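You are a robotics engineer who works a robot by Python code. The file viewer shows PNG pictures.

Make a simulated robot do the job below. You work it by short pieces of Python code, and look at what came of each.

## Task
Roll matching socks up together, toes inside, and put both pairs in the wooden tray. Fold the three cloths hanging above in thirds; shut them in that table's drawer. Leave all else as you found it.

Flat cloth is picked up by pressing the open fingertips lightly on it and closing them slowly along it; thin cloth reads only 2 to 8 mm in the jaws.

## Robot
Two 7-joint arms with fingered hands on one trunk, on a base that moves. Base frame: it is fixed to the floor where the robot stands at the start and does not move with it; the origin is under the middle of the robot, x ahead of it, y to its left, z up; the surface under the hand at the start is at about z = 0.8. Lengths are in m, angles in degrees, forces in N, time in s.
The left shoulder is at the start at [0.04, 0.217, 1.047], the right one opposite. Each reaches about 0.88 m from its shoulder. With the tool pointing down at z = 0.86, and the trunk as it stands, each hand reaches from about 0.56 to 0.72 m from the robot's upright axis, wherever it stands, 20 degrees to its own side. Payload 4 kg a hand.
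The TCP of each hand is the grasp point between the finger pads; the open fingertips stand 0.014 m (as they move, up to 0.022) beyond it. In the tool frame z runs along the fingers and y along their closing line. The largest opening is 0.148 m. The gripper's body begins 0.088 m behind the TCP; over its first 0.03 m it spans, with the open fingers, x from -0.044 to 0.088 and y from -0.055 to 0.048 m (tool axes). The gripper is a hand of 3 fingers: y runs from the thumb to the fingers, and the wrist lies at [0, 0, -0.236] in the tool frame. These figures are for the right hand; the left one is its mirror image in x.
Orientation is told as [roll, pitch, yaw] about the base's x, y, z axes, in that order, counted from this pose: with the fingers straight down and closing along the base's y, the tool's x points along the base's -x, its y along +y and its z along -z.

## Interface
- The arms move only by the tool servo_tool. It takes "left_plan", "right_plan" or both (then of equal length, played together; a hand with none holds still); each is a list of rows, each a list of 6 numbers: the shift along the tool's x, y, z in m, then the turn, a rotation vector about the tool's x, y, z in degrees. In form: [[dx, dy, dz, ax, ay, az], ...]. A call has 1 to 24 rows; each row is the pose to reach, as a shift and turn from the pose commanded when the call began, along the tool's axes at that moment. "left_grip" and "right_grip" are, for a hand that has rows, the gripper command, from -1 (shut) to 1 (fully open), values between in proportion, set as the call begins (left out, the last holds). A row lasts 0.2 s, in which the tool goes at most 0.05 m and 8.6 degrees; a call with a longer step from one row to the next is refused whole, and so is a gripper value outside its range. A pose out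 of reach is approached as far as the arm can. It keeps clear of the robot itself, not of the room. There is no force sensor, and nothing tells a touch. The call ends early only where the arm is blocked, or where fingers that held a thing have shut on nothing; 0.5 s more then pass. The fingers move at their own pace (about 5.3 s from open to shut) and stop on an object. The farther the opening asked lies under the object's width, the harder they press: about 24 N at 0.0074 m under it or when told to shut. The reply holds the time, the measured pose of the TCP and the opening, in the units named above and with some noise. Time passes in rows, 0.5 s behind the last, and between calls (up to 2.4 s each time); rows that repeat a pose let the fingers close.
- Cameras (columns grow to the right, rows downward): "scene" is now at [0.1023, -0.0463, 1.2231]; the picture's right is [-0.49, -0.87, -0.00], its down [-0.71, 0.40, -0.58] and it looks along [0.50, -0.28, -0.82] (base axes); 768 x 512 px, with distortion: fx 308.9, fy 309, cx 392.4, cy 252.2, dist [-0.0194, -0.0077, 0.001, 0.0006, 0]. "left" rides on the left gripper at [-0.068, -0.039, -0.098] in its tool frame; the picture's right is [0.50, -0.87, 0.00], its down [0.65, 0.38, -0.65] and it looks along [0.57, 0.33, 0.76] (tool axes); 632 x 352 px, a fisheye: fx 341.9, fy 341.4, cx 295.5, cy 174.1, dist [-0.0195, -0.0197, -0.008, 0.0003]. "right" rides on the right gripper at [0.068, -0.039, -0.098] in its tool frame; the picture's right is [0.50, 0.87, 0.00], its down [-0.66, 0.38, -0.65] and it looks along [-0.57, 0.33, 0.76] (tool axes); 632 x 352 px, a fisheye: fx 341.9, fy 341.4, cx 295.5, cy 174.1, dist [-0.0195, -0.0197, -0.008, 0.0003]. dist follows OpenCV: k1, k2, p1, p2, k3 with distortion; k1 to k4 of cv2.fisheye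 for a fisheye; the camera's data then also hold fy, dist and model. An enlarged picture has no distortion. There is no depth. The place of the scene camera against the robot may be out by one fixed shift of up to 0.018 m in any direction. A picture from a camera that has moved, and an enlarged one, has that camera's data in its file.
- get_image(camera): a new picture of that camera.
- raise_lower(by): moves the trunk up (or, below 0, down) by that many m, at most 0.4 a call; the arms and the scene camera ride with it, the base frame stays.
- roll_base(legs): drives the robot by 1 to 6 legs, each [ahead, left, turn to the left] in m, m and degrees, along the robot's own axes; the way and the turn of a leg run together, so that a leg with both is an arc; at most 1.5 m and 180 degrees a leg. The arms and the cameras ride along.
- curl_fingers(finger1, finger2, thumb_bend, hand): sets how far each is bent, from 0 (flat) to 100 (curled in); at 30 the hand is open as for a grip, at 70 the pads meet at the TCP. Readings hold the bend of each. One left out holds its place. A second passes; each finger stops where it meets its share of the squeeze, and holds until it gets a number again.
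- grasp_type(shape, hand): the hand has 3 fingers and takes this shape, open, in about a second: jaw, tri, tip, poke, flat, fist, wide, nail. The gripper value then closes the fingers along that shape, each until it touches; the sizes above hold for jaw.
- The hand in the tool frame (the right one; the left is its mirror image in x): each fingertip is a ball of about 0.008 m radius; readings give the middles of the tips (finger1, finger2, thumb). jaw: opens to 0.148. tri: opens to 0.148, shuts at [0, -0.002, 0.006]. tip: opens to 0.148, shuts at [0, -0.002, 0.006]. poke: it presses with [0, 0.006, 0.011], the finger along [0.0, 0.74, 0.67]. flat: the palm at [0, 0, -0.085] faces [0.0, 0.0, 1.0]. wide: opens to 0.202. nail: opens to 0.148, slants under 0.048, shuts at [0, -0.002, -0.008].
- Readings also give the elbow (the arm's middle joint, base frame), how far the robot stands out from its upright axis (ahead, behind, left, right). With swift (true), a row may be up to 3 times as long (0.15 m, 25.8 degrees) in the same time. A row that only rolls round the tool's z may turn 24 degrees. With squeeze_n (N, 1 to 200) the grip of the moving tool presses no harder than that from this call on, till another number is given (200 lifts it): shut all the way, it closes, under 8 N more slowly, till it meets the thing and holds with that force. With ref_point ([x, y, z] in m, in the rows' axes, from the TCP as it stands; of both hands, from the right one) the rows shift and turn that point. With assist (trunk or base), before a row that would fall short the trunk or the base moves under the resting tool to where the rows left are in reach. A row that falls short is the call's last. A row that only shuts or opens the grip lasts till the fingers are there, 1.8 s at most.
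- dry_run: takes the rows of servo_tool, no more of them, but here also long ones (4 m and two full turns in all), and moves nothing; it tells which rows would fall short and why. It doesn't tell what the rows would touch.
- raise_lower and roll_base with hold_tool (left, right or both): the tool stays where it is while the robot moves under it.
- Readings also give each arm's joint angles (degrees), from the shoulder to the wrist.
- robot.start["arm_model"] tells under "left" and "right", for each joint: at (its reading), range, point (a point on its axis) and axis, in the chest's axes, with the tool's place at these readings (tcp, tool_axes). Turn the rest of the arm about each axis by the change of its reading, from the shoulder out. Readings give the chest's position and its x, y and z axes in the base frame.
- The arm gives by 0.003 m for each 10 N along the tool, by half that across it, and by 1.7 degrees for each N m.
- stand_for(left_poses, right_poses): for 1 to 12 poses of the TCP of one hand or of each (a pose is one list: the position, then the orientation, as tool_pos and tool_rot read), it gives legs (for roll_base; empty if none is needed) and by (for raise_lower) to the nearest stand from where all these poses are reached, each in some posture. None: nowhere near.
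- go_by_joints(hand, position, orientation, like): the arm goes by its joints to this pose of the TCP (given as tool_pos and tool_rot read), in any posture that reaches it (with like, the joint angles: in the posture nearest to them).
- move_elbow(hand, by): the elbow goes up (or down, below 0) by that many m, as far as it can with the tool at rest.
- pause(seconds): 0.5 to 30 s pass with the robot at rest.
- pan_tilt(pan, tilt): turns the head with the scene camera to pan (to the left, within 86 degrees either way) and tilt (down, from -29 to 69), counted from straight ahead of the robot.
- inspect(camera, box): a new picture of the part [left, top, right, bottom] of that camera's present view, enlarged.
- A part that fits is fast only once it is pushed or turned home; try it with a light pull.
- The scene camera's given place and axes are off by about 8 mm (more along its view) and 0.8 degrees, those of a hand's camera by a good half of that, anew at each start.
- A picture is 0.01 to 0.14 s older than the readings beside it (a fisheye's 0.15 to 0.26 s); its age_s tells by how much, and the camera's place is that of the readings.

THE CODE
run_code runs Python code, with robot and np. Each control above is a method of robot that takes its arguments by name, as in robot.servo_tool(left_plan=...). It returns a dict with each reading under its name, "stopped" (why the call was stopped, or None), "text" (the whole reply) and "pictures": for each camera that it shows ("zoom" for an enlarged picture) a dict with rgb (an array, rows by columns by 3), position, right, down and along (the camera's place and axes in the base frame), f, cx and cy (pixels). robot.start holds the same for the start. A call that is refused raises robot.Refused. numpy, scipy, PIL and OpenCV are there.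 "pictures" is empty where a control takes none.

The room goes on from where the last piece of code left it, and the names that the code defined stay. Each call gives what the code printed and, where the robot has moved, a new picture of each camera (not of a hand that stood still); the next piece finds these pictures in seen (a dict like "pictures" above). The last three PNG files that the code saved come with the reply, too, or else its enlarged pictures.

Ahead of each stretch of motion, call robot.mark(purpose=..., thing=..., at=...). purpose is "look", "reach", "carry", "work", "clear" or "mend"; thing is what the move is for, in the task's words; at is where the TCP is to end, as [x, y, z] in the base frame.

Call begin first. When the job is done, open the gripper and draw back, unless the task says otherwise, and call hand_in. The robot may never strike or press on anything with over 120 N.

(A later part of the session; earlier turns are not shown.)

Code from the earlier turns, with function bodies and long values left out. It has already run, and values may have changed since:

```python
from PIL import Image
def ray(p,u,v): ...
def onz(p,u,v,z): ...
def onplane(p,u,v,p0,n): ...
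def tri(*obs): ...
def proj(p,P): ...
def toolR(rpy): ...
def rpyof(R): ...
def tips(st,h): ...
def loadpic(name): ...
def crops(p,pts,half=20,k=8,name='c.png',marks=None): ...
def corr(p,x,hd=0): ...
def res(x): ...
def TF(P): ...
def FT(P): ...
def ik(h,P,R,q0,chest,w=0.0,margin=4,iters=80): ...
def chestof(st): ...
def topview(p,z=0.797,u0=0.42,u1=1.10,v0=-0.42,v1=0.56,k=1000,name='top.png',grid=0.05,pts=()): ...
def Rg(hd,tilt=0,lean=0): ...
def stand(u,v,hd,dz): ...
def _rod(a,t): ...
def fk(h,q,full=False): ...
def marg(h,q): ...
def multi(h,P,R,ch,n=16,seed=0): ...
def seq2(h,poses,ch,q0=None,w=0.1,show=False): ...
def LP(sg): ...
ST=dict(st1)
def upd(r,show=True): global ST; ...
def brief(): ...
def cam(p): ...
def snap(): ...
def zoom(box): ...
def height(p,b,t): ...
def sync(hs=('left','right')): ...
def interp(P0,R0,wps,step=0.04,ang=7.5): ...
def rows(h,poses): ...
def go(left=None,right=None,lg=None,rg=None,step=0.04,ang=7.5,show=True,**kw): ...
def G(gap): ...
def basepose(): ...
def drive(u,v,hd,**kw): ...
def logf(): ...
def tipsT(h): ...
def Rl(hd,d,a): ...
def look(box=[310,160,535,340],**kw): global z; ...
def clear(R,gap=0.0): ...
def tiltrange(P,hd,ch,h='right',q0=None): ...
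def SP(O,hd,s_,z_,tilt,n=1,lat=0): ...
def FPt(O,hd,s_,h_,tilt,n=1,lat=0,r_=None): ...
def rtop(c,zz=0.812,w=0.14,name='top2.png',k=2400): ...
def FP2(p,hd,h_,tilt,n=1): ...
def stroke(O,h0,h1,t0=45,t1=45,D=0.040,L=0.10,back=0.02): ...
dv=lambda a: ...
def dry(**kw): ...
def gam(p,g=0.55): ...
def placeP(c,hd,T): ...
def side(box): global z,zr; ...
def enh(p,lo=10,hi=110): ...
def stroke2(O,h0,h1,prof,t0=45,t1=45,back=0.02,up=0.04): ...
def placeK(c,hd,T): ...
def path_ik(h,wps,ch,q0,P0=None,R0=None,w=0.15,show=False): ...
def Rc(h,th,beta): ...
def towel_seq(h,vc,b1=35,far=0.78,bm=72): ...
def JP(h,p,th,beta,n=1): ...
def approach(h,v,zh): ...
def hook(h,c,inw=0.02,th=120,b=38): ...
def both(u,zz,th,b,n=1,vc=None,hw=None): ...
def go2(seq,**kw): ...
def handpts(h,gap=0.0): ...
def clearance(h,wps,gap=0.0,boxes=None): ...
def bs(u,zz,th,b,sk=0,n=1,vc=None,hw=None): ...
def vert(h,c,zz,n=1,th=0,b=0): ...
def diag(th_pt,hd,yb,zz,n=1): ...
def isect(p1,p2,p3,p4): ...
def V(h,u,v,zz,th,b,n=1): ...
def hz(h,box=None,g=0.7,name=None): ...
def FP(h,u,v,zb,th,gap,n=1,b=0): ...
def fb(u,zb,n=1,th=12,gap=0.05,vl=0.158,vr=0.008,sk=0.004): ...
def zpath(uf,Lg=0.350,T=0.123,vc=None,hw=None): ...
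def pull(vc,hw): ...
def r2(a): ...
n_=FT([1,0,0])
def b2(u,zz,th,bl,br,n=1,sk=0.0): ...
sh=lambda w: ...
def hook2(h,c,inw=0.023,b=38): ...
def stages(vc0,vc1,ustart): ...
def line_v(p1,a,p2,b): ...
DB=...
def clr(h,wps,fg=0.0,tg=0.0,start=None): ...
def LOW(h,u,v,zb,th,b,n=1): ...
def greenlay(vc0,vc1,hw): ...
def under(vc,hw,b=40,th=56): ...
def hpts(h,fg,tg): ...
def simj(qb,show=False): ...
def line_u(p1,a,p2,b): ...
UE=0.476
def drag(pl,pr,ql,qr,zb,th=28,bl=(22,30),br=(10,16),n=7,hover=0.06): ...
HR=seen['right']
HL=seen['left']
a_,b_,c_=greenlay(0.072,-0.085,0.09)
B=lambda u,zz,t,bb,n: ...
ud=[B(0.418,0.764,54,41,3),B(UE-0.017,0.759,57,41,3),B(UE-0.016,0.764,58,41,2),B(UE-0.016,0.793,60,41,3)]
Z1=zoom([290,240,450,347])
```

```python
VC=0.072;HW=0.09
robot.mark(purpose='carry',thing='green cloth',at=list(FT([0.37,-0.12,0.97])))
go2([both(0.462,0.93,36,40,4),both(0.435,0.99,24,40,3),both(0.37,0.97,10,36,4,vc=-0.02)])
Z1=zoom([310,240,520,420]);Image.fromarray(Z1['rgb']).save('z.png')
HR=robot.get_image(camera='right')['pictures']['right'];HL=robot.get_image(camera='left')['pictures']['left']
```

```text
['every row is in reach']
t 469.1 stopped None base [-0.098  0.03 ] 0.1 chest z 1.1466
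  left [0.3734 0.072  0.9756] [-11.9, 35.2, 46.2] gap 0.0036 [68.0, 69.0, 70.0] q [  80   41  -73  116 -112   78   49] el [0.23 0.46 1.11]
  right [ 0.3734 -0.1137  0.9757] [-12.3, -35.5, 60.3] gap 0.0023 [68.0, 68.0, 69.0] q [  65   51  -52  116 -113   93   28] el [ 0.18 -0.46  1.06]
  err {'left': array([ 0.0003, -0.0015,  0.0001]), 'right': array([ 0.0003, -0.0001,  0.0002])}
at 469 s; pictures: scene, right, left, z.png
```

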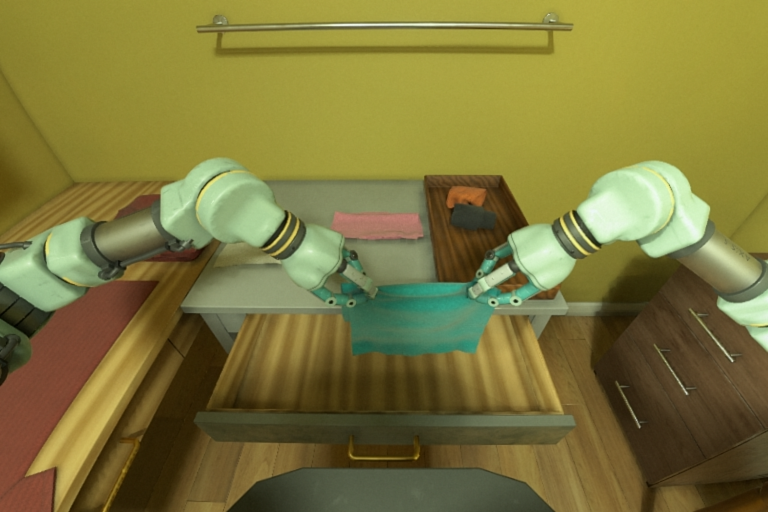

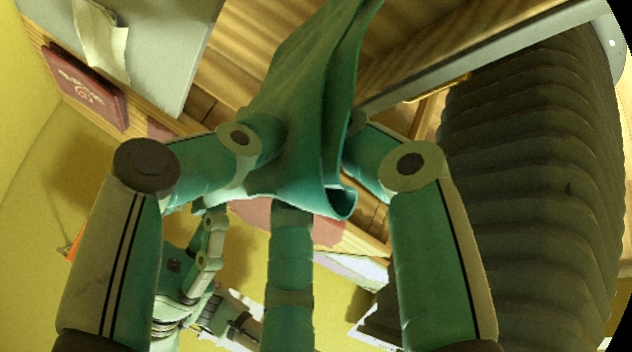

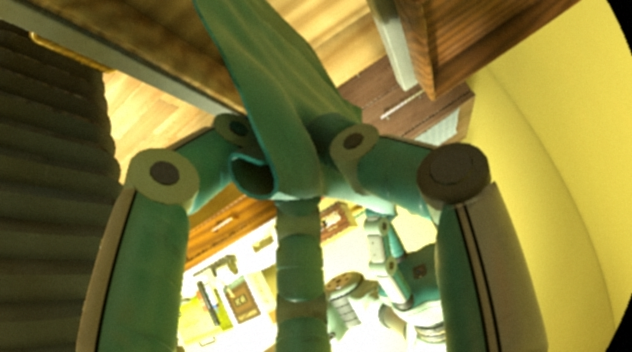

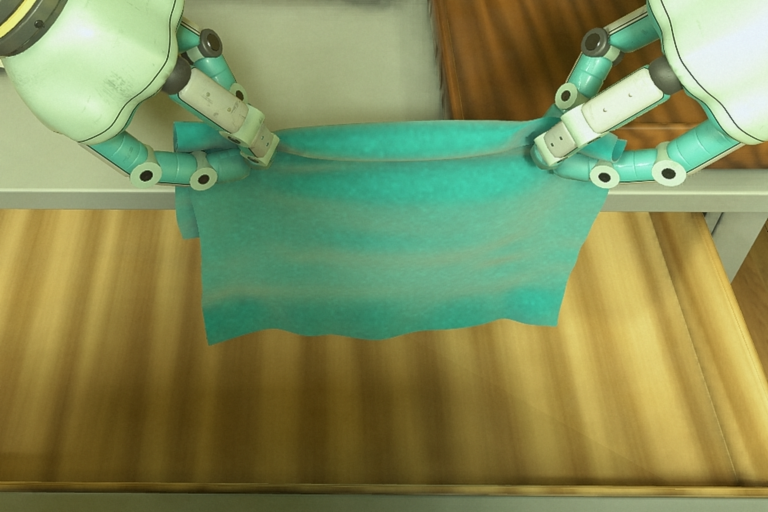

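```python
for uu in(0.375,0.39): print(uu,[np.round(TF(onplane(Z1,a,b,n_*uu,n_)),3) for a,b in[(208,345),(380,339),(556,325)]])
VC=-0.08
seq=[both(0.31,0.935,2,38,4),both(0.284,0.918,0,38,2),both(0.284,0.905,0,38,3),both(0.325,0.875,5,35,3),both(0.385,0.865,12,32,3),both(0.41,0.82,20,28,3),both(0.427,0.784,26,25,3)]
for i,h in enumerate(('left','right')): print(clr(h,[x[i] for x in seq]))
robot.mark(purpose='work',thing='green cloth',at=list(FT([0.427,VC-HW,0.784])))
go2(seq)
Z1=zoom([340,290,560,437]);Image.fromarray(Z1['rgb']).save('z.png')
HR=robot.get_image(camera='right')['pictures']['right'];HL=robot.get_image(camera='left')['pictures']['left']
```

```text
0.375 [array([0.375, 0.107, 0.742]), array([ 0.375, -0.021,  0.75 ]), array([ 0.375, -0.148,  0.769])]
0.39 [array([0.39 , 0.111, 0.715]), array([ 0.39 , -0.023,  0.723]), array([ 0.39 , -0.155,  0.743])]
{'top': 0.02}
{'top': 0.02}
['every row is in reach']
t 474.9 stopped None base [-0.098  0.03 ] 0.1 chest z 1.1455
  left [0.4286 0.0115 0.7912] [-28.3, 22.4, 41.3] gap 0.0036 [68.0, 69.0, 70.0] q [  67   26  -89  106 -153   68   62] el [0.25 0.38 1.01]
  right [ 0.4283 -0.1729  0.7906] [-28.4, -22.1, 64.6] gap 0.0023 [68.0, 68.0, 69.0] q [  44   52  -57  109 -136   68   24] el [ 0.12 -0.46  0.98]
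  err {'left': array([ 0.0004, -0.0011,  0.0006]), 'right': array([ 0.0001, -0.0003, -0.    ])}
at 475 s; pictures: scene, right, left, z.png
```

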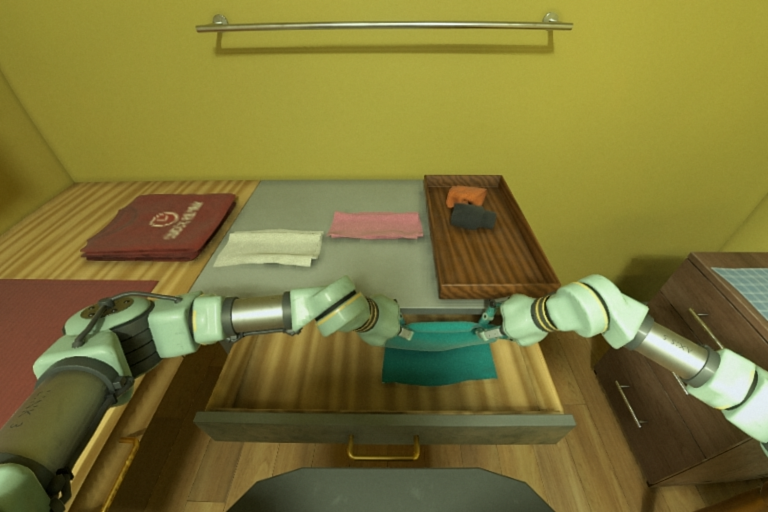

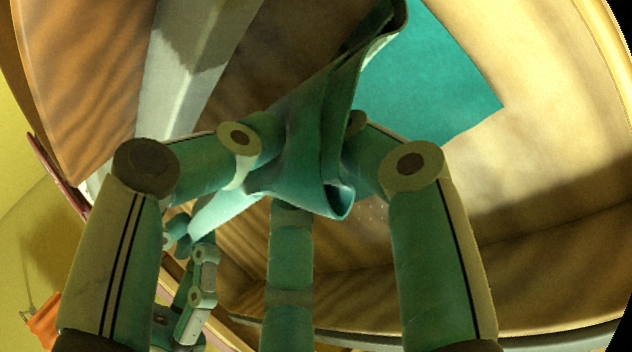

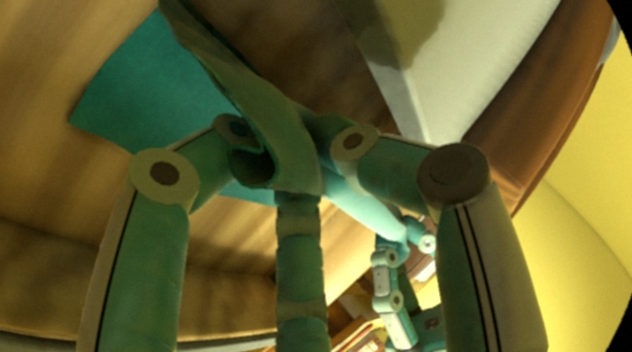

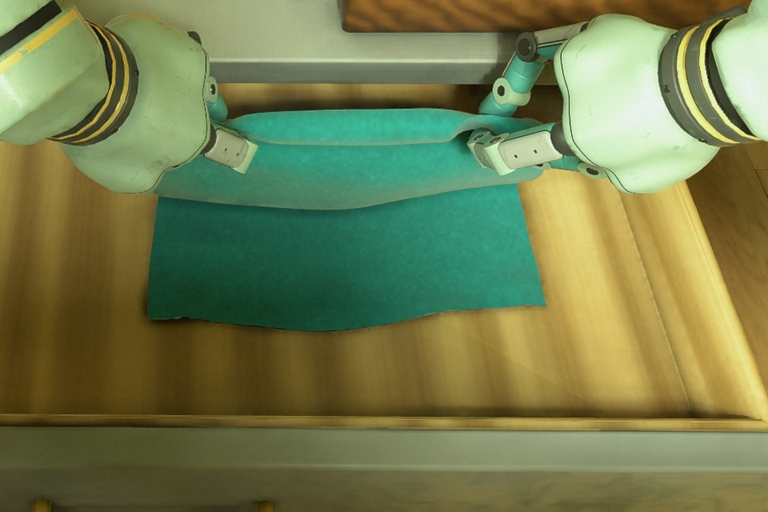

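```python
print([np.round(TF(onz(Z1,a,b,0.692)),3) for a,b in[(148,318),(330,331),(545,305),(158,200),(518,185)]])
for nm,obs in(('R',[(Z1,545,305),(HR,504,107)]),('L',[(Z1,148,318),(HL,68,122)])):
    x,e=tri(*obs);print(nm,np.round(TF(x),4),e)
zr=hz('right',[290,0,540,200],0.5);zl=hz('left',[40,0,300,200],0.5)
Z2=zoom([370,315,510,408]);Image.fromarray(gam(Z2,0.7)['rgb']).save('z.png')
```

```text
[array([0.354, 0.046, 0.692]), array([ 0.345, -0.068,  0.692]), array([ 0.362, -0.206,  0.692]), array([0.437, 0.041, 0.692]), array([ 0.448, -0.21 ,  0.692])]
R [ 0.3677 -0.2079  0.683 ] [0.0022, 0.0022]
L [0.3562 0.0485 0.6851] [0.0024, 0.0024]
at 475 s; pictures: zr.png, zl.png, z.png
```

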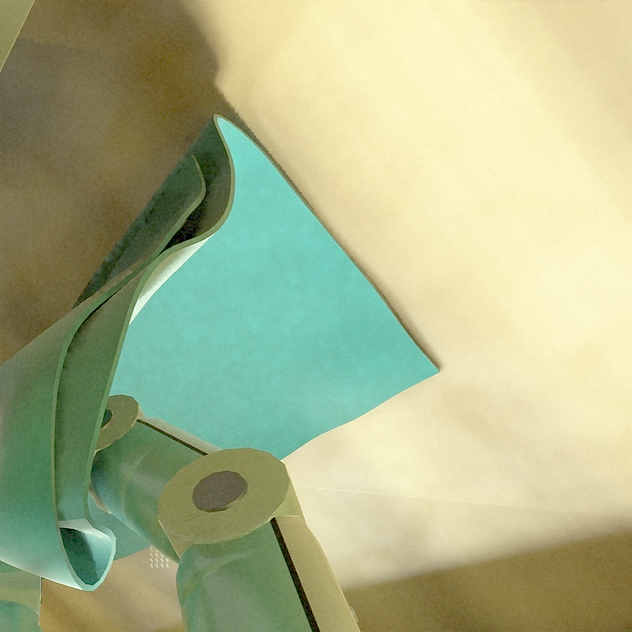

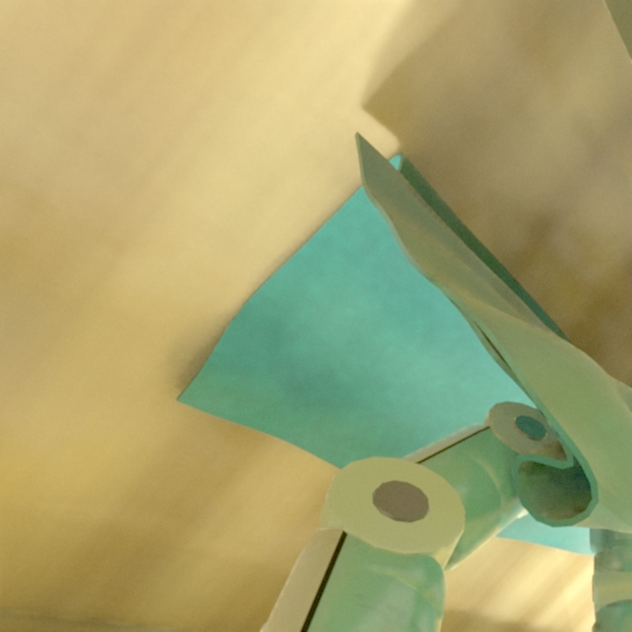

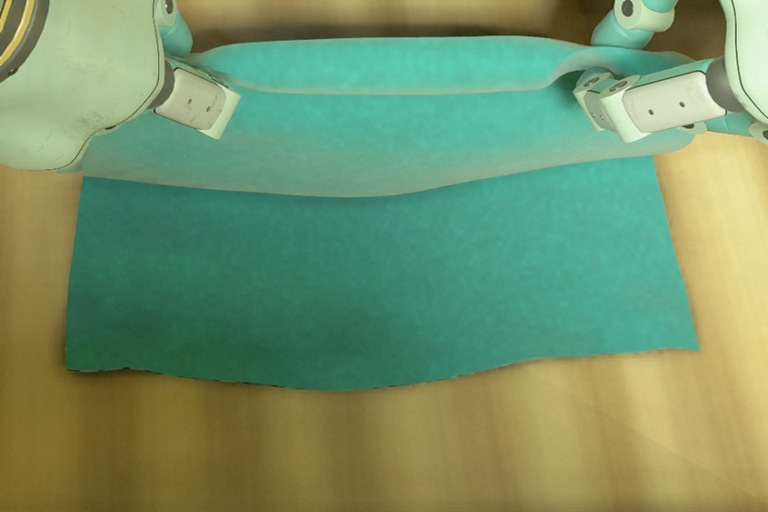

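```python
for zz in(0.684,0.69): print(zz,[np.round(TF(onz(zr,a,b,zz)),3) for a,b in[(217,117),(440,372),(195,155)]],[np.round(TF(onz(zl,a,b,zz)),3) for a,b in[(399,155),(178,400),(358,133)]])
```

```text
0.684 [array([ 0.46 , -0.204,  0.684]), array([ 0.369, -0.207,  0.684]), array([ 0.458, -0.194,  0.684])] [array([0.449, 0.046, 0.684]), array([0.355, 0.05 , 0.684]), array([0.445, 0.057, 0.684])]
0.69 [array([ 0.459, -0.207,  0.69 ]), array([ 0.371, -0.209,  0.69 ]), array([ 0.457, -0.197,  0.69 ])] [array([0.449, 0.049, 0.69 ]), array([0.358, 0.053, 0.69 ]), array([0.445, 0.059, 0.69 ])]
at 475 s; pictures: none, as the robot has not moved
```

```python
seq=[both(0.443,0.789,38,34,2),both(0.456,0.782,48,39,3)]
for i,h in enumerate(('left','right')): print(clr(h,[x[i] for x in seq]))
go2(seq)
HR=robot.get_image(camera='right')['pictures']['right'];HL=robot.get_image(camera='left')['pictures']['left']
Z2=zoom([370,305,510,398]);Image.fromarray(gam(Z2,0.7)['rgb']).save('z.png')
```

```text
{'top': 0.003}
{'wallR': 0.028, 'top': 0.003, 'tray': 0.017}
['every row is in reach']
t 476.6 stopped None base [-0.098  0.03 ] 0.1 chest z 1.1458
  left [0.456  0.0137 0.7886] [-54.8, 24.9, 22.1] gap 0.003 [68.0, 68.0, 70.0] q [  42   29  -66  104 -164   46   43] el [0.17 0.4  0.91]
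  right [ 0.4552 -0.1742  0.7882] [-55.2, -24.8, 84.1] gap 0.0017 [68.0, 68.0, 69.0] q [  31   53  -50  101 -111   32   -2] el [ 0.08 -0.47  0.96]
  err {'left': array([ 0.0008, -0.0001,  0.0005]), 'right': array([ 0.    , -0.0005,  0.0001])}
at 477 s; pictures: scene, right, left, z.png
```

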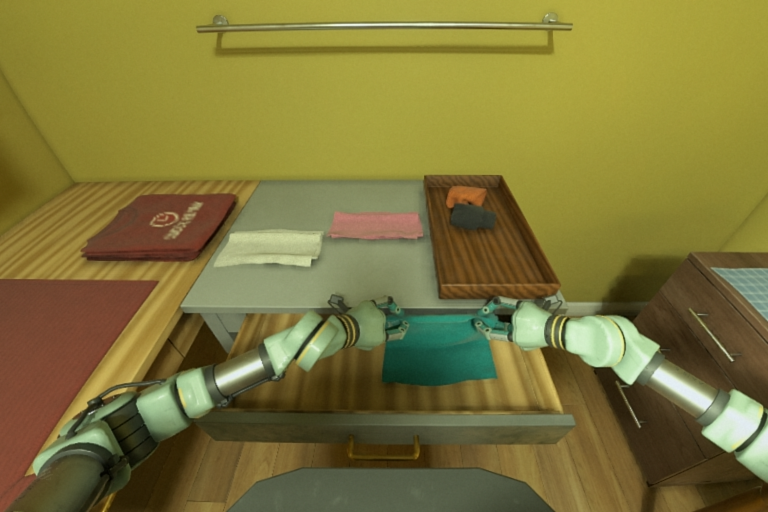

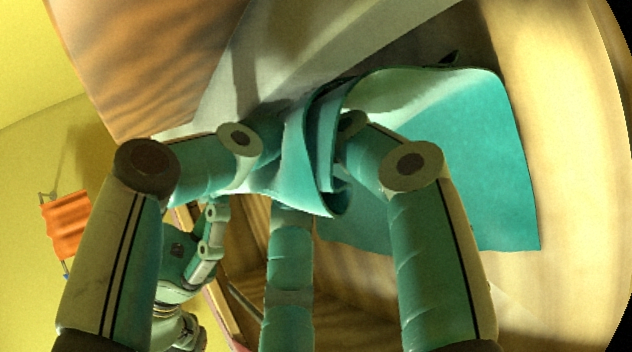

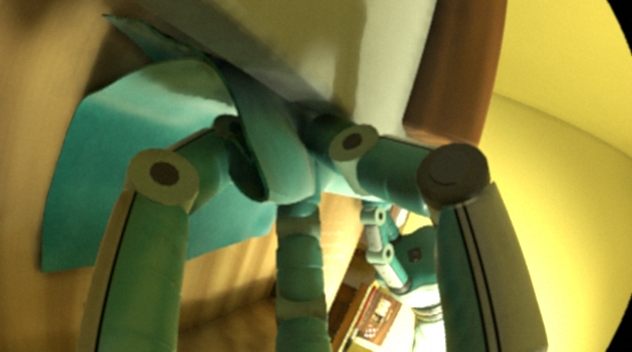

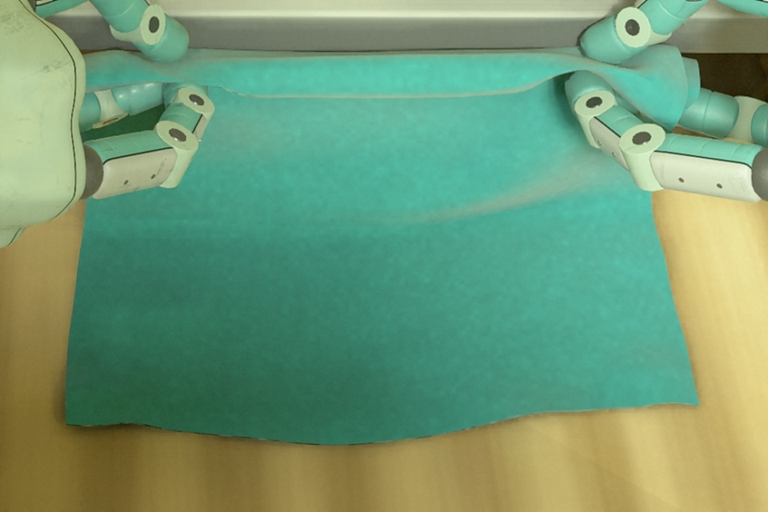

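```python
for zz in(0.686,0.695): print(zz,[np.round(TF(onz(HR,a,b,zz)),3) for a,b in[(497,75),(540,249),(456,50)]],[np.round(TF(onz(HL,a,b,zz)),3) for a,b in[(84,100),(41,271),(103,14)]])
for w in([both(0.452,0.768,46,39,2)],[both(0.447,0.768,44,39,2)],[both(0.452,0.768,52,39,2)]):
    print([clr(h,[x[i] for x in w]) for i,h in enumerate(('left','right'))])
```

```text
0.686 [array([ 0.463, -0.205,  0.686]), array([ 0.37 , -0.206,  0.686]), array([ 0.482, -0.187,  0.686])] [array([0.449, 0.046, 0.686]), array([0.355, 0.051, 0.686]), array([0.491, 0.055, 0.686])]
0.695 [array([ 0.463, -0.21 ,  0.695]), array([ 0.375, -0.211,  0.695]), array([ 0.481, -0.193,  0.695])] [array([0.45 , 0.051, 0.695]), array([0.361, 0.056, 0.695]), array([0.489, 0.059, 0.695])]
[{'top': 0.001}, {'wallR': 0.016, 'top': 0.001, 'tray': 0.018}]
[{'top': 0.002}, {'wallR': 0.018, 'top': 0.002, 'tray': 0.019}]
[{'top': 0.002}, {'wallR': 0.012, 'top': 0.002, 'tray': 0.021}]
at 477 s; pictures: none, as the robot has not moved
```

```python
seq=[both(0.452,0.772,46,36,2),both(0.449,0.763,45,34,2)]
for i,h in enumerate(('left','right')): print(clr(h,[x[i] for x in seq]))
t=dry(left=[x[0] for x in seq],right=[x[1] for x in seq])
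if 'every row' not in t:
    seq=[b2(0.452,0.772,46,39,36,2),b2(0.448,0.763,44,39,34,2)]
    for i,h in enumerate(('left','right')): print(clr(h,[x[i] for x in seq]))
go2(seq)
HR=robot.get_image(camera='right')['pictures']['right'];HL=robot.get_image(camera='left')['pictures']['left']
Z2=zoom([370,305,510,398]);Image.fromarray(gam(Z2,0.7)['rgb']).save('z.png')
print(np.round(proj(HR,FT([[0.37,-0.206,0.686],[0.463,-0.205,0.686],[0.486,-0.205,0.686]]))),np.round(proj(HL,FT([[0.355,0.05,0.686],[0.449,0.046,0.686],[0.472,0.046,0.686]]))))
```

```text
{'top': 0.002}
{'wallR': 0.02, 'top': 0.002, 'tray': 0.019}
['left hand would fall short: row 1, 2 (row 1: joint 5 at its end (1 is at the shoulder); short by 0.005 m and 2.0 degrees; another posture of the arm reaches the last pose; with assist the robot looks for a place from which the rows are in reach)']
{'top': 0.001}
{'wallR': 0.021, 'top': 0.002, 'tray': 0.019}
['every row is in reach']
t 478.6 stopped None base [-0.098  0.03 ] 0.1 chest z 1.1458
  left [0.4489 0.0138 0.7692] [-51.1, 26.8, 23.7] gap 0.0034 [67.0, 67.0, 70.0] q [  41   29  -67  102 -161   46   42] el [0.17 0.4  0.9 ]
  right [ 0.4474 -0.1737  0.7695] [-49.6, -23.6, 78.1] gap 0.0015 [68.0, 68.0, 70.0] q [  30   52  -50  104 -128   38   12] el [ 0.08 -0.46  0.95]
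  err {'left': array([0.0012, 0.    , 0.0001]), 'right': array([ 0.    , -0.0003,  0.0001])}
[[528. 231.]
 [457.  51.]
 [433.   9.]] [[ 54. 263.]
 [111.  80.]
 [133.  33.]]
at 479 s; pictures: scene, right, left, z.png
```

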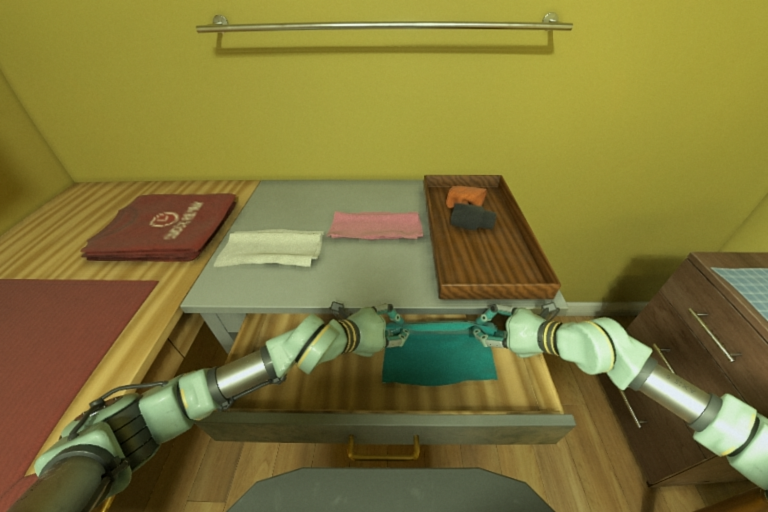

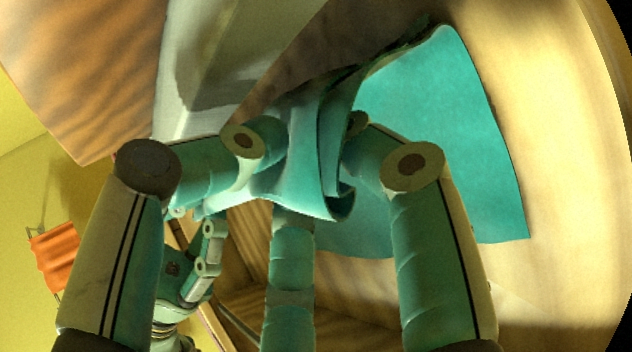

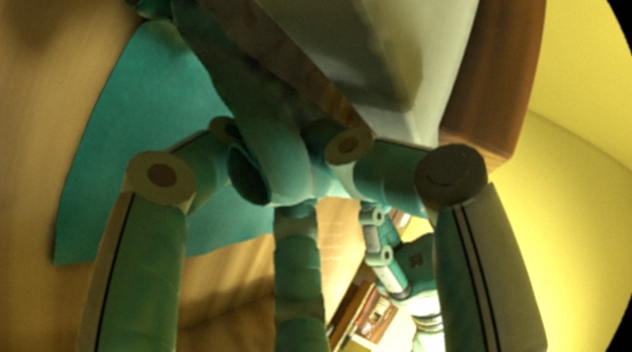

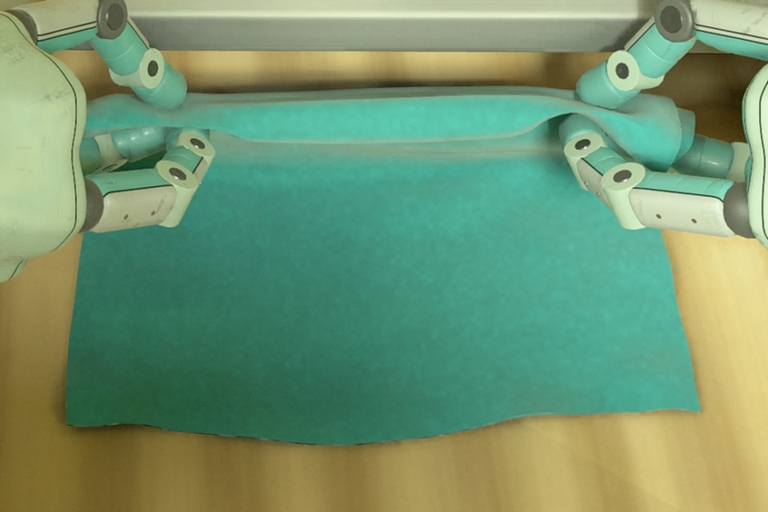

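```python
seq=[b2(0.425,0.76,33,32,27,3),b2(0.398,0.742,25,26,18,3),b2(0.383,0.718,21,24,10,3),b2(0.382,0.712,21,24,10,2)]
for i,h in enumerate(('left','right')): print(clr(h,[x[i] for x in seq]),clr(h,[x[i] for x in seq[2:]],0.022,0.022,(FT(seq[2][i][0]),seq[2][i][1])))
robot.mark(purpose='work',thing='green cloth',at=list(FT([0.382,VC-HW,0.712])))
go2(seq)
Z2=zoom([360,305,520,412]);Image.fromarray(gam(Z2,0.7)['rgb']).save('z.png')
```

```text
{'top': 0.009, 'floor': 0.011} {'floor': 0.006}
{'wallR': 0.025, 'top': 0.01, 'tray': 0.029, 'floor': 0.013} {'floor': 0.009}
['every row is in reach']
t 481.2 stopped None base [-0.098  0.03 ] 0.1 chest z 1.1458
  left [0.3851 0.0121 0.719 ] [-23.1, 22.3, 43.9] gap 0.0034 [67.0, 67.0, 70.0] q [  47   24  -74  104 -163   78   48] el [0.2  0.37 0.92]
  right [ 0.3834 -0.1712  0.7195] [-21.5, -9.7, 56.8] gap 0.0017 [67.0, 67.0, 71.0] q [  41   47  -64  113 -161   84   34] el [ 0.13 -0.43  0.95]
  err {'left': array([ 0.0013, -0.0004,  0.0004]), 'right': array([-0.0002, -0.0002,  0.0006])}
at 481 s; pictures: scene, right, left, z.png
```

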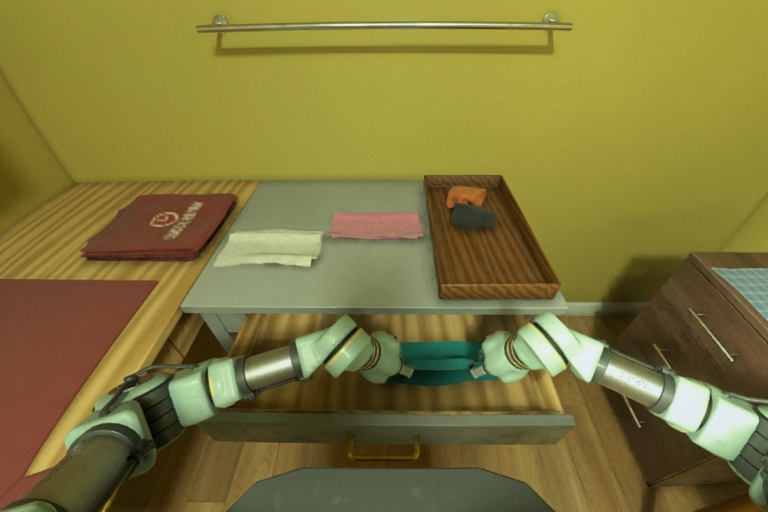

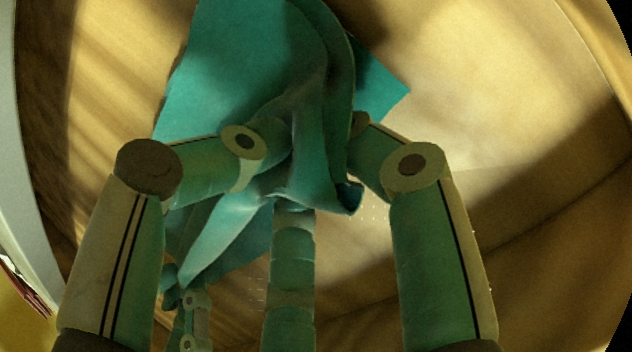

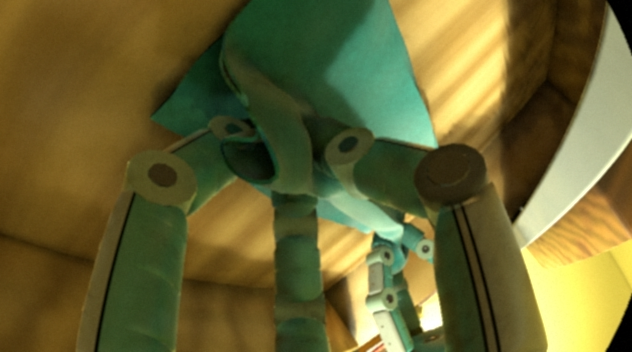

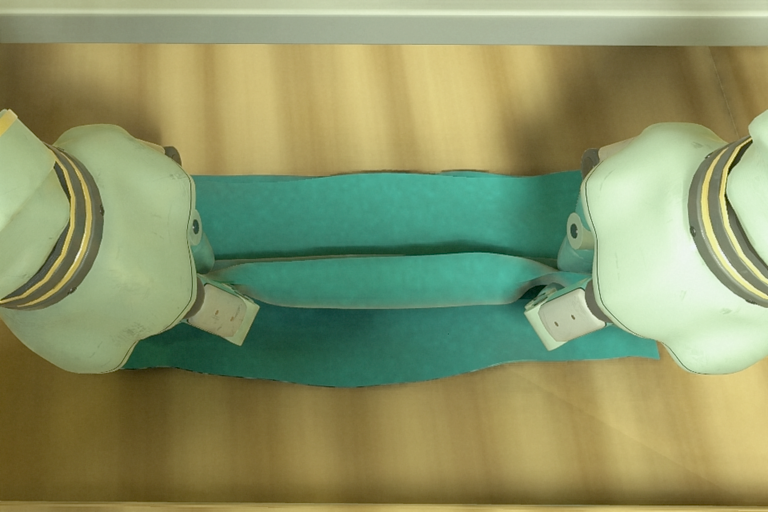

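```python
print([np.round(TF(onz(Z2,a,b,0.692)),3) for a,b in[(200,176),(400,171),(580,171),(125,368),(350,387),(660,358)]])
seq=[b2(0.374,0.713,20,24,10,5),b2(0.358,0.724,17,24,10,2),b2(0.348,0.765,14,24,12,2),(JP('left',[0.38,0.08,0.86],14,30,3),JP('right',[0.38,-0.16,0.87],14,24,3))]
for i,h in enumerate(('left','right')): print(clr(h,[x[i] for x in seq],0.026,0.026))
robot.mark(purpose='clear',thing='green cloth',at=list(FT([0.38,-0.16,0.87])))
go2(seq,lg=G(0.026),rg=G(0.026))
Z2=zoom([360,305,520,412]);Image.fromarray(gam(Z2,0.7)['rgb']).save('z.png')
```

```text
[array([0.454, 0.002, 0.692]), array([ 0.456, -0.1  ,  0.692]), array([ 0.456, -0.192,  0.692]), array([0.354, 0.038, 0.692]), array([ 0.345, -0.064,  0.692]), array([ 0.358, -0.207,  0.692])]
{'front': 0.029, 'floor': 0.005}
{'floor': 0.009}
['every row is in reach']
t 484.5 stopped None base [-0.098  0.03 ] 0.1 chest z 1.1454
  left [0.3837 0.0824 0.8664] [-15.9, 29.0, 45.1] gap 0.0253 [63.0, 63.0, 63.0] q [  59   37  -63  116 -137   87   41] el [0.21 0.45 1.  ]
  right [ 0.3827 -0.1631  0.8765] [-15.1, -23.3, 58.9] gap 0.0253 [63.0, 63.0, 63.0] q [  54   52  -52  117 -131   94   24] el [ 0.15 -0.46  1.02]
  err {'left': array([ 0.001 , -0.0006,  0.0004]), 'right': array([ 0.0002, -0.0007,  0.0002])}
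at 484 s; pictures: scene, right, left, z.png
```

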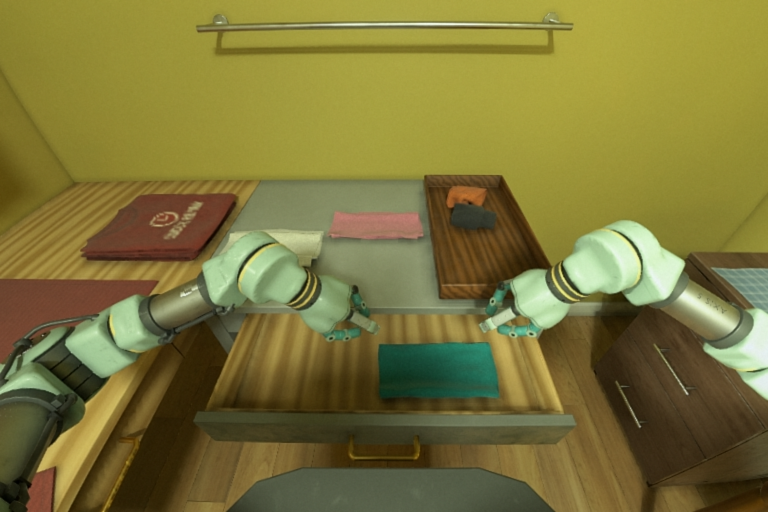

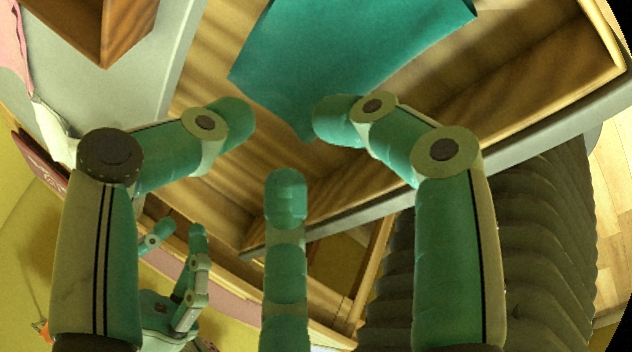

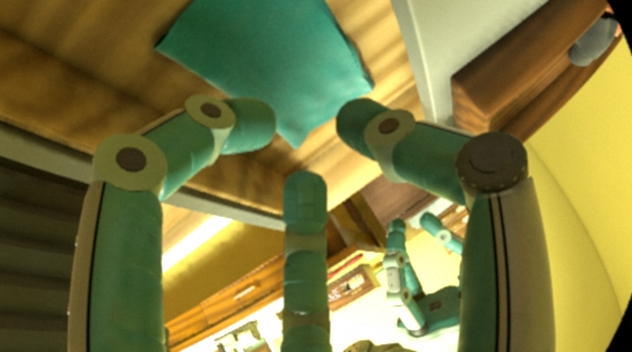

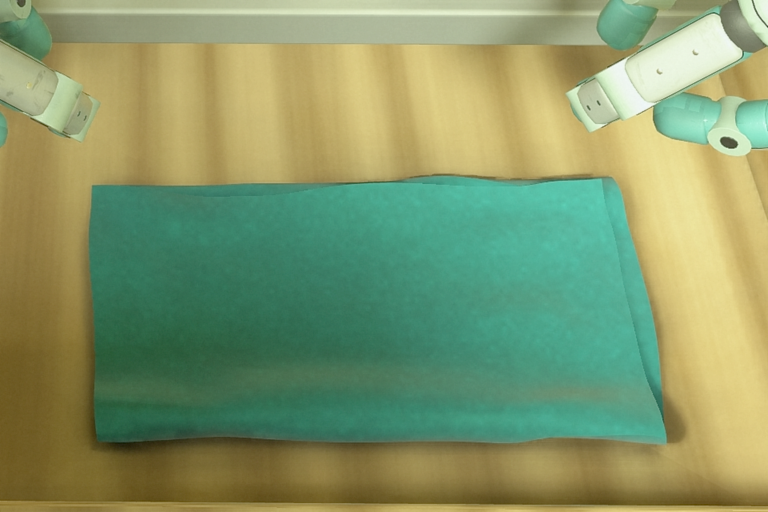

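```python
HR=seen['right'];HL=seen['left']
print([np.round(TF(onz(Z2,a,b,0.688)),3) for a,b in[(96,442),(170,440),(400,442),(600,439),(667,444),(92,185),(615,178)]])
for nm,obs in(('nearR',[(Z2,667,444),(HR,477,16),(HL,296,149)]),('nearL',[(Z2,96,442),(HL,155,48),(HR,307,143)]),('farL',[(Z2,92,185),(HR,228,77)])):
    x,e=tri(*obs);print(nm,np.round(TF(x),4),e, np.round(TF(tri(*obs[1:])[0]),4) if len(obs)>2 else '')
ZF=0.684;DB['floor']=([0.24,-0.29,0.66],[0.9,0.37,ZF])
VC=-0.08;HW=0.095
def tv(u,zz,th,bl,br,n=1): return V('left',u,VC+HW,zz,th,bl,n),V('right',u,VC-HW,zz,th,br,n)
test=[tv(0.32,0.76,0,14,10),tv(0.315,0.698,2,6,6),tv(0.33,0.75,8,16,14),b2(0.39,0.785,24,28,24),b2(0.44,0.775,42,38,32),b2(0.446,0.746,44,39,32)]
for i,h in enumerate(('left','right')): print([clr(h,[test[k][i]],0,0,(FT(test[k-1][i][0]),test[k-1][i][1])) for k in range(1,6)])
dry(left=[x[0] for x in test],right=[x[1] for x in test])
```

```text
[array([0.323, 0.051, 0.688]), array([0.323, 0.018, 0.688]), array([ 0.322, -0.084,  0.688]), array([ 0.323, -0.172,  0.688]), array([ 0.321, -0.201,  0.688]), array([0.451, 0.057, 0.688]), array([ 0.454, -0.21 ,  0.688])]
nearR [ 0.3227 -0.1986  0.6957] [0.0045, 0.003, 0.003] [ 0.3256 -0.1973  0.6988]
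nearL [0.3269 0.0543 0.6917] [0.0065, 0.0009, 0.0069] [0.3301 0.0572 0.6951]
farL [0.4565 0.0577 0.6823] [0.0017, 0.0017] 
[{'front': 0.002, 'floor': -0.001}, {'front': 0.01, 'floor': 0.012}, {}, {'top': 0.012}, {'top': 0.004}]
[{'front': 0.002, 'wallR': 0.014, 'floor': -0.001}, {'front': 0.01, 'wallR': 0.024, 'floor': 0.012}, {}, {'top': 0.013}, {'wallR': 0.007, 'top': 0.007, 'tray': 0.028}]
['every row is in reach']
at 484 s; pictures: scene
```

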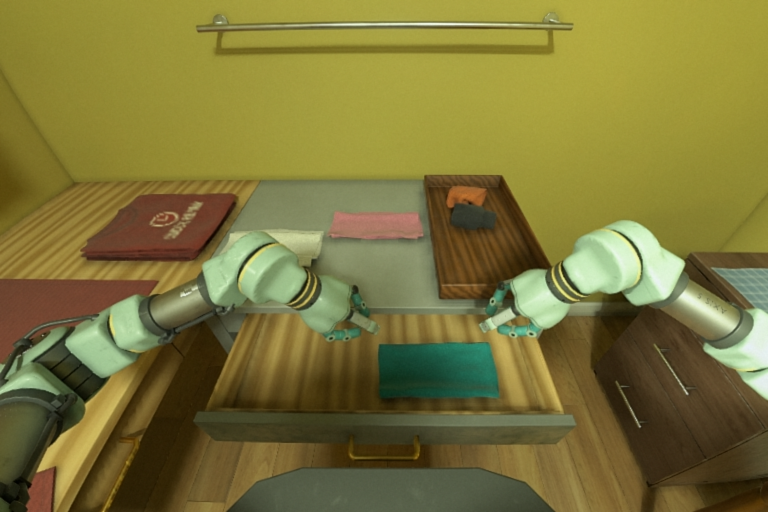

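```python
VC=-0.075;HW=0.095
robot.mark(purpose='mend',thing='green cloth',at=list(FT([0.32,VC-HW,0.698])))
for h in('right','left'): upd(robot.curl_fingers(finger1=69,finger2=69,thumb_bend=56,hand=h),False)
seq=[tv(0.335,0.79,2,16,12,3),tv(0.320,0.73,-1,8,6,3),tv(0.320,0.703,0,4,4,3)]
for i,h in enumerate(('left','right')): print(clr(h,[x[i] for x in seq]))
go2(seq)
go2([tv(0.320,0.6975,0,4,4,2)])
zr=hz('right',[170,20,410,240],0.6);zl=hz('left',[190,20,430,240],0.6)
```

```text
{'front': 0.012, 'floor': 0.005}
{'front': 0.012, 'wallR': 0.024, 'floor': 0.005}
['every row is in reach']
t 489.3 stopped None base [-0.098  0.03 ] 0.1 chest z 1.1464
  left [0.3207 0.0195 0.7036] [0.2, 4.1, 53.0] gap 0.0249 [69.0, 69.0, 56.0] q [  61   15  -90   97 -149   99   52] el [0.26 0.31 0.97]
  right [ 0.3209 -0.1705  0.7029] [0.1, -4.0, 52.9] gap 0.0249 [69.0, 69.0, 56.0] q [  49   43  -73  109 -151  101   30] el [ 0.16 -0.42  0.97]
  err {'left': array([ 0.0007, -0.0005,  0.0006]), 'right': array([ 0.0009, -0.0005, -0.0001])}
['every row is in reach']
t 489.9 stopped None base [-0.098  0.03 ] 0.1 chest z 1.1465
  left [0.3208 0.0197 0.6996] [0.1, 4.1, 53.0] gap 0.0245 [69.0, 69.0, 56.0] q [  61   14  -90   96 -149   98   52] el [0.26 0.31 0.97]
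  right [ 0.3215 -0.1701  0.6996] [-0.1, -4.0, 52.9] gap 0.0243 [69.0, 69.0, 56.0] q [  49   43  -73  108 -151  101   30] el [ 0.16 -0.42  0.97]
  err {'left': array([ 0.0008, -0.0003,  0.0021]), 'right': array([ 0.0015, -0.0001,  0.0021])}
at 490 s; pictures: scene, right, left, zr.png, zl.png
```

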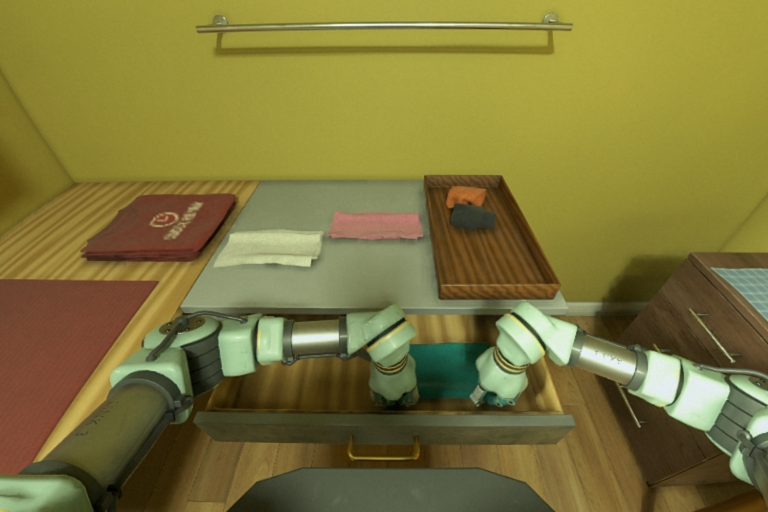

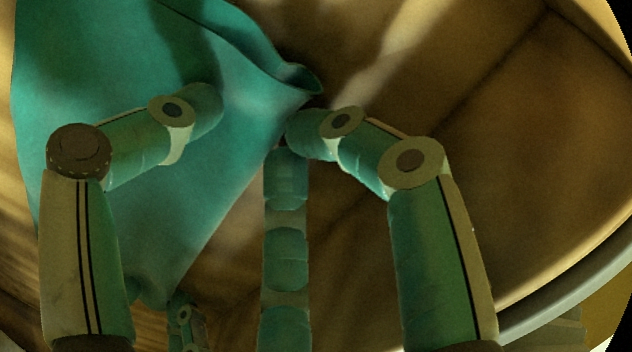

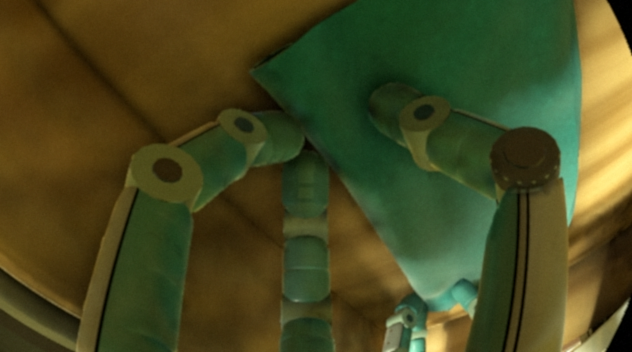

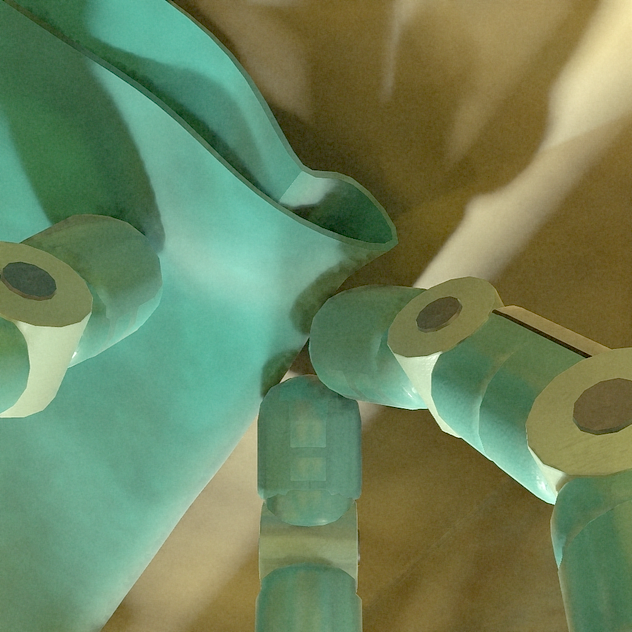

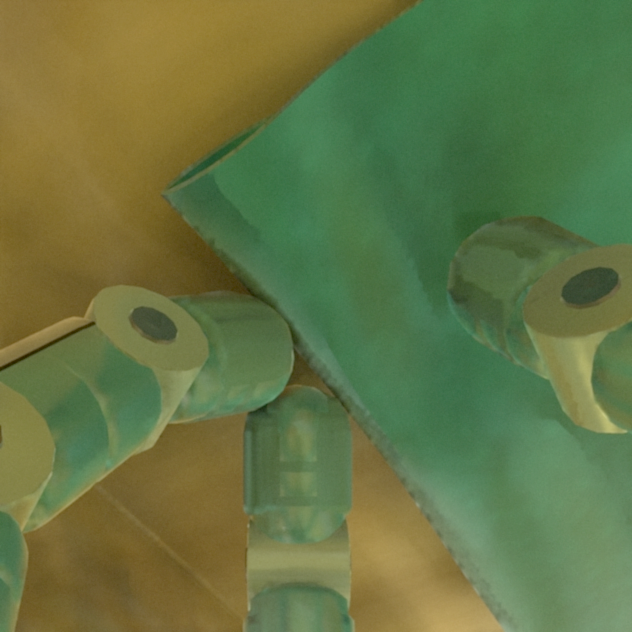

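```python
for h in('left','right'):
    r=upd(robot.curl_fingers(finger1=70,finger2=70,thumb_bend=74,hand=h),False);print(r[h+'_bend'],r[h+'_finger_gap'])
zr=hz('right',[170,20,410,240],0.6);zl=hz('left',[190,20,430,240],0.6)
```

```text
[69.0, 68.0, 69.0] 0.0019
[69.0, 69.0, 69.0] 0.0015
at 492 s; pictures: scene, right, left, zr.png, zl.png
```

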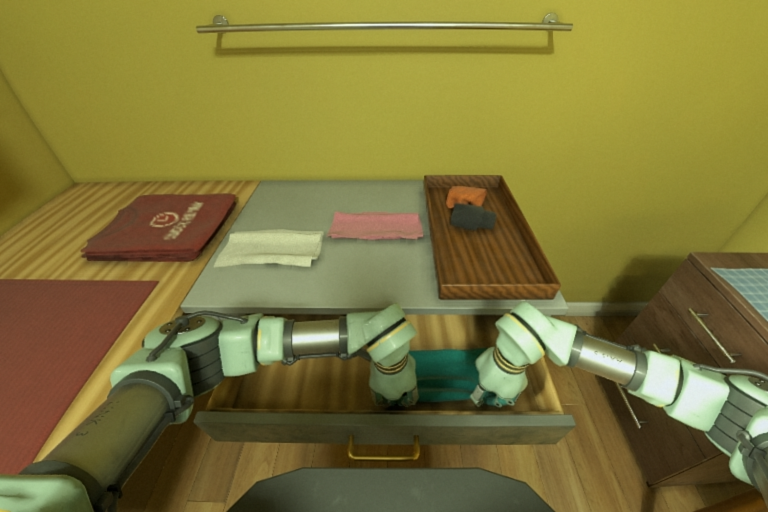

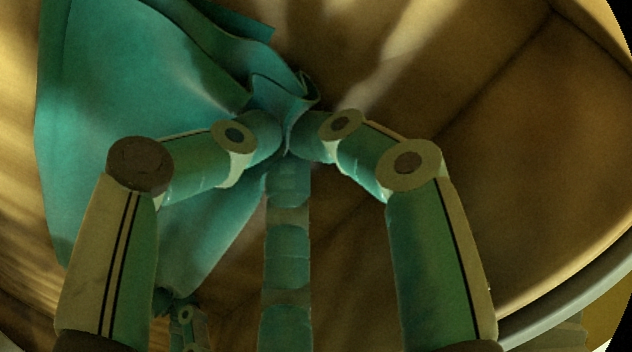

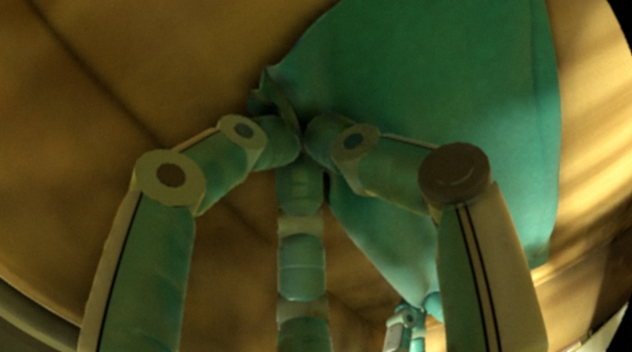

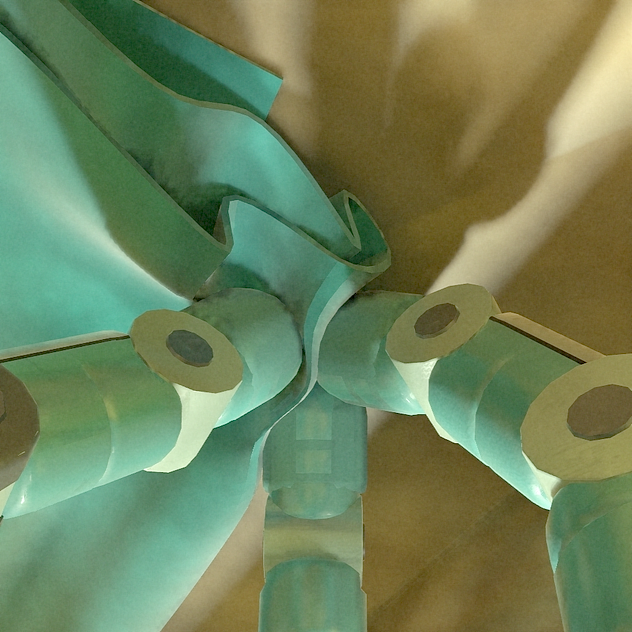

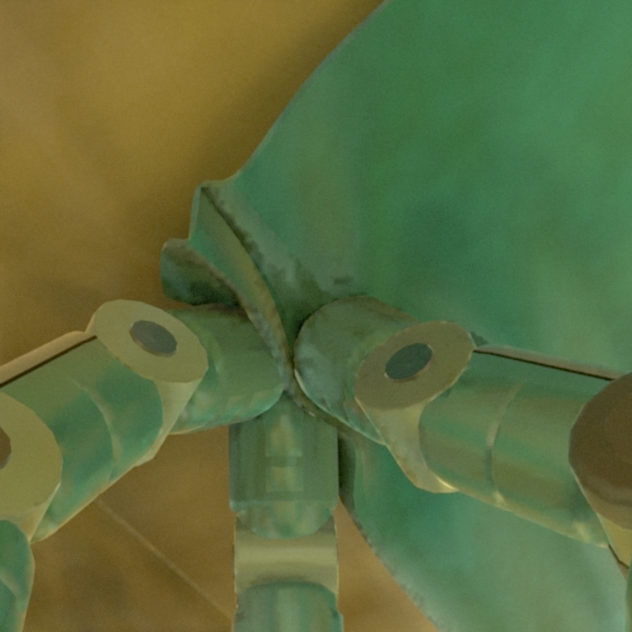

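```python
print(np.round(TF(onz(zr,283,78,0.685)),3))
HW=0.095
seq=[tv(0.325,0.72,2,6,6,3),b2(0.35,0.755,10,16,14,3),b2(0.39,0.78,24,28,24,3)]
go2(seq)
Z2=zoom([360,305,520,412]);Image.fromarray(gam(Z2,0.7)['rgb']).save('z.png')
```

```text
[ 0.351 -0.206  0.685]
['every row is in reach']
t 495.1 stopped None base [-0.098  0.03 ] 0.1 chest z 1.1464
  left [0.3924 0.0226 0.7873] [-26.5, 25.3, 41.2] gap 0.0017 [69.0, 68.0, 69.0] q [  55   29  -76  112 -157   76   54] el [0.22 0.4  0.96]
  right [ 0.3921 -0.1724  0.7871] [-26.0, -22.0, 63.3] gap 0.0013 [69.0, 68.0, 69.0] q [  40   54  -54  115 -140   72   26] el [ 0.11 -0.47  0.98]
  err {'left': array([ 0.0009, -0.0002,  0.0008]), 'right': array([0.0007, 0.    , 0.0005])}
at 495 s; pictures: scene, right, left, z.png
```

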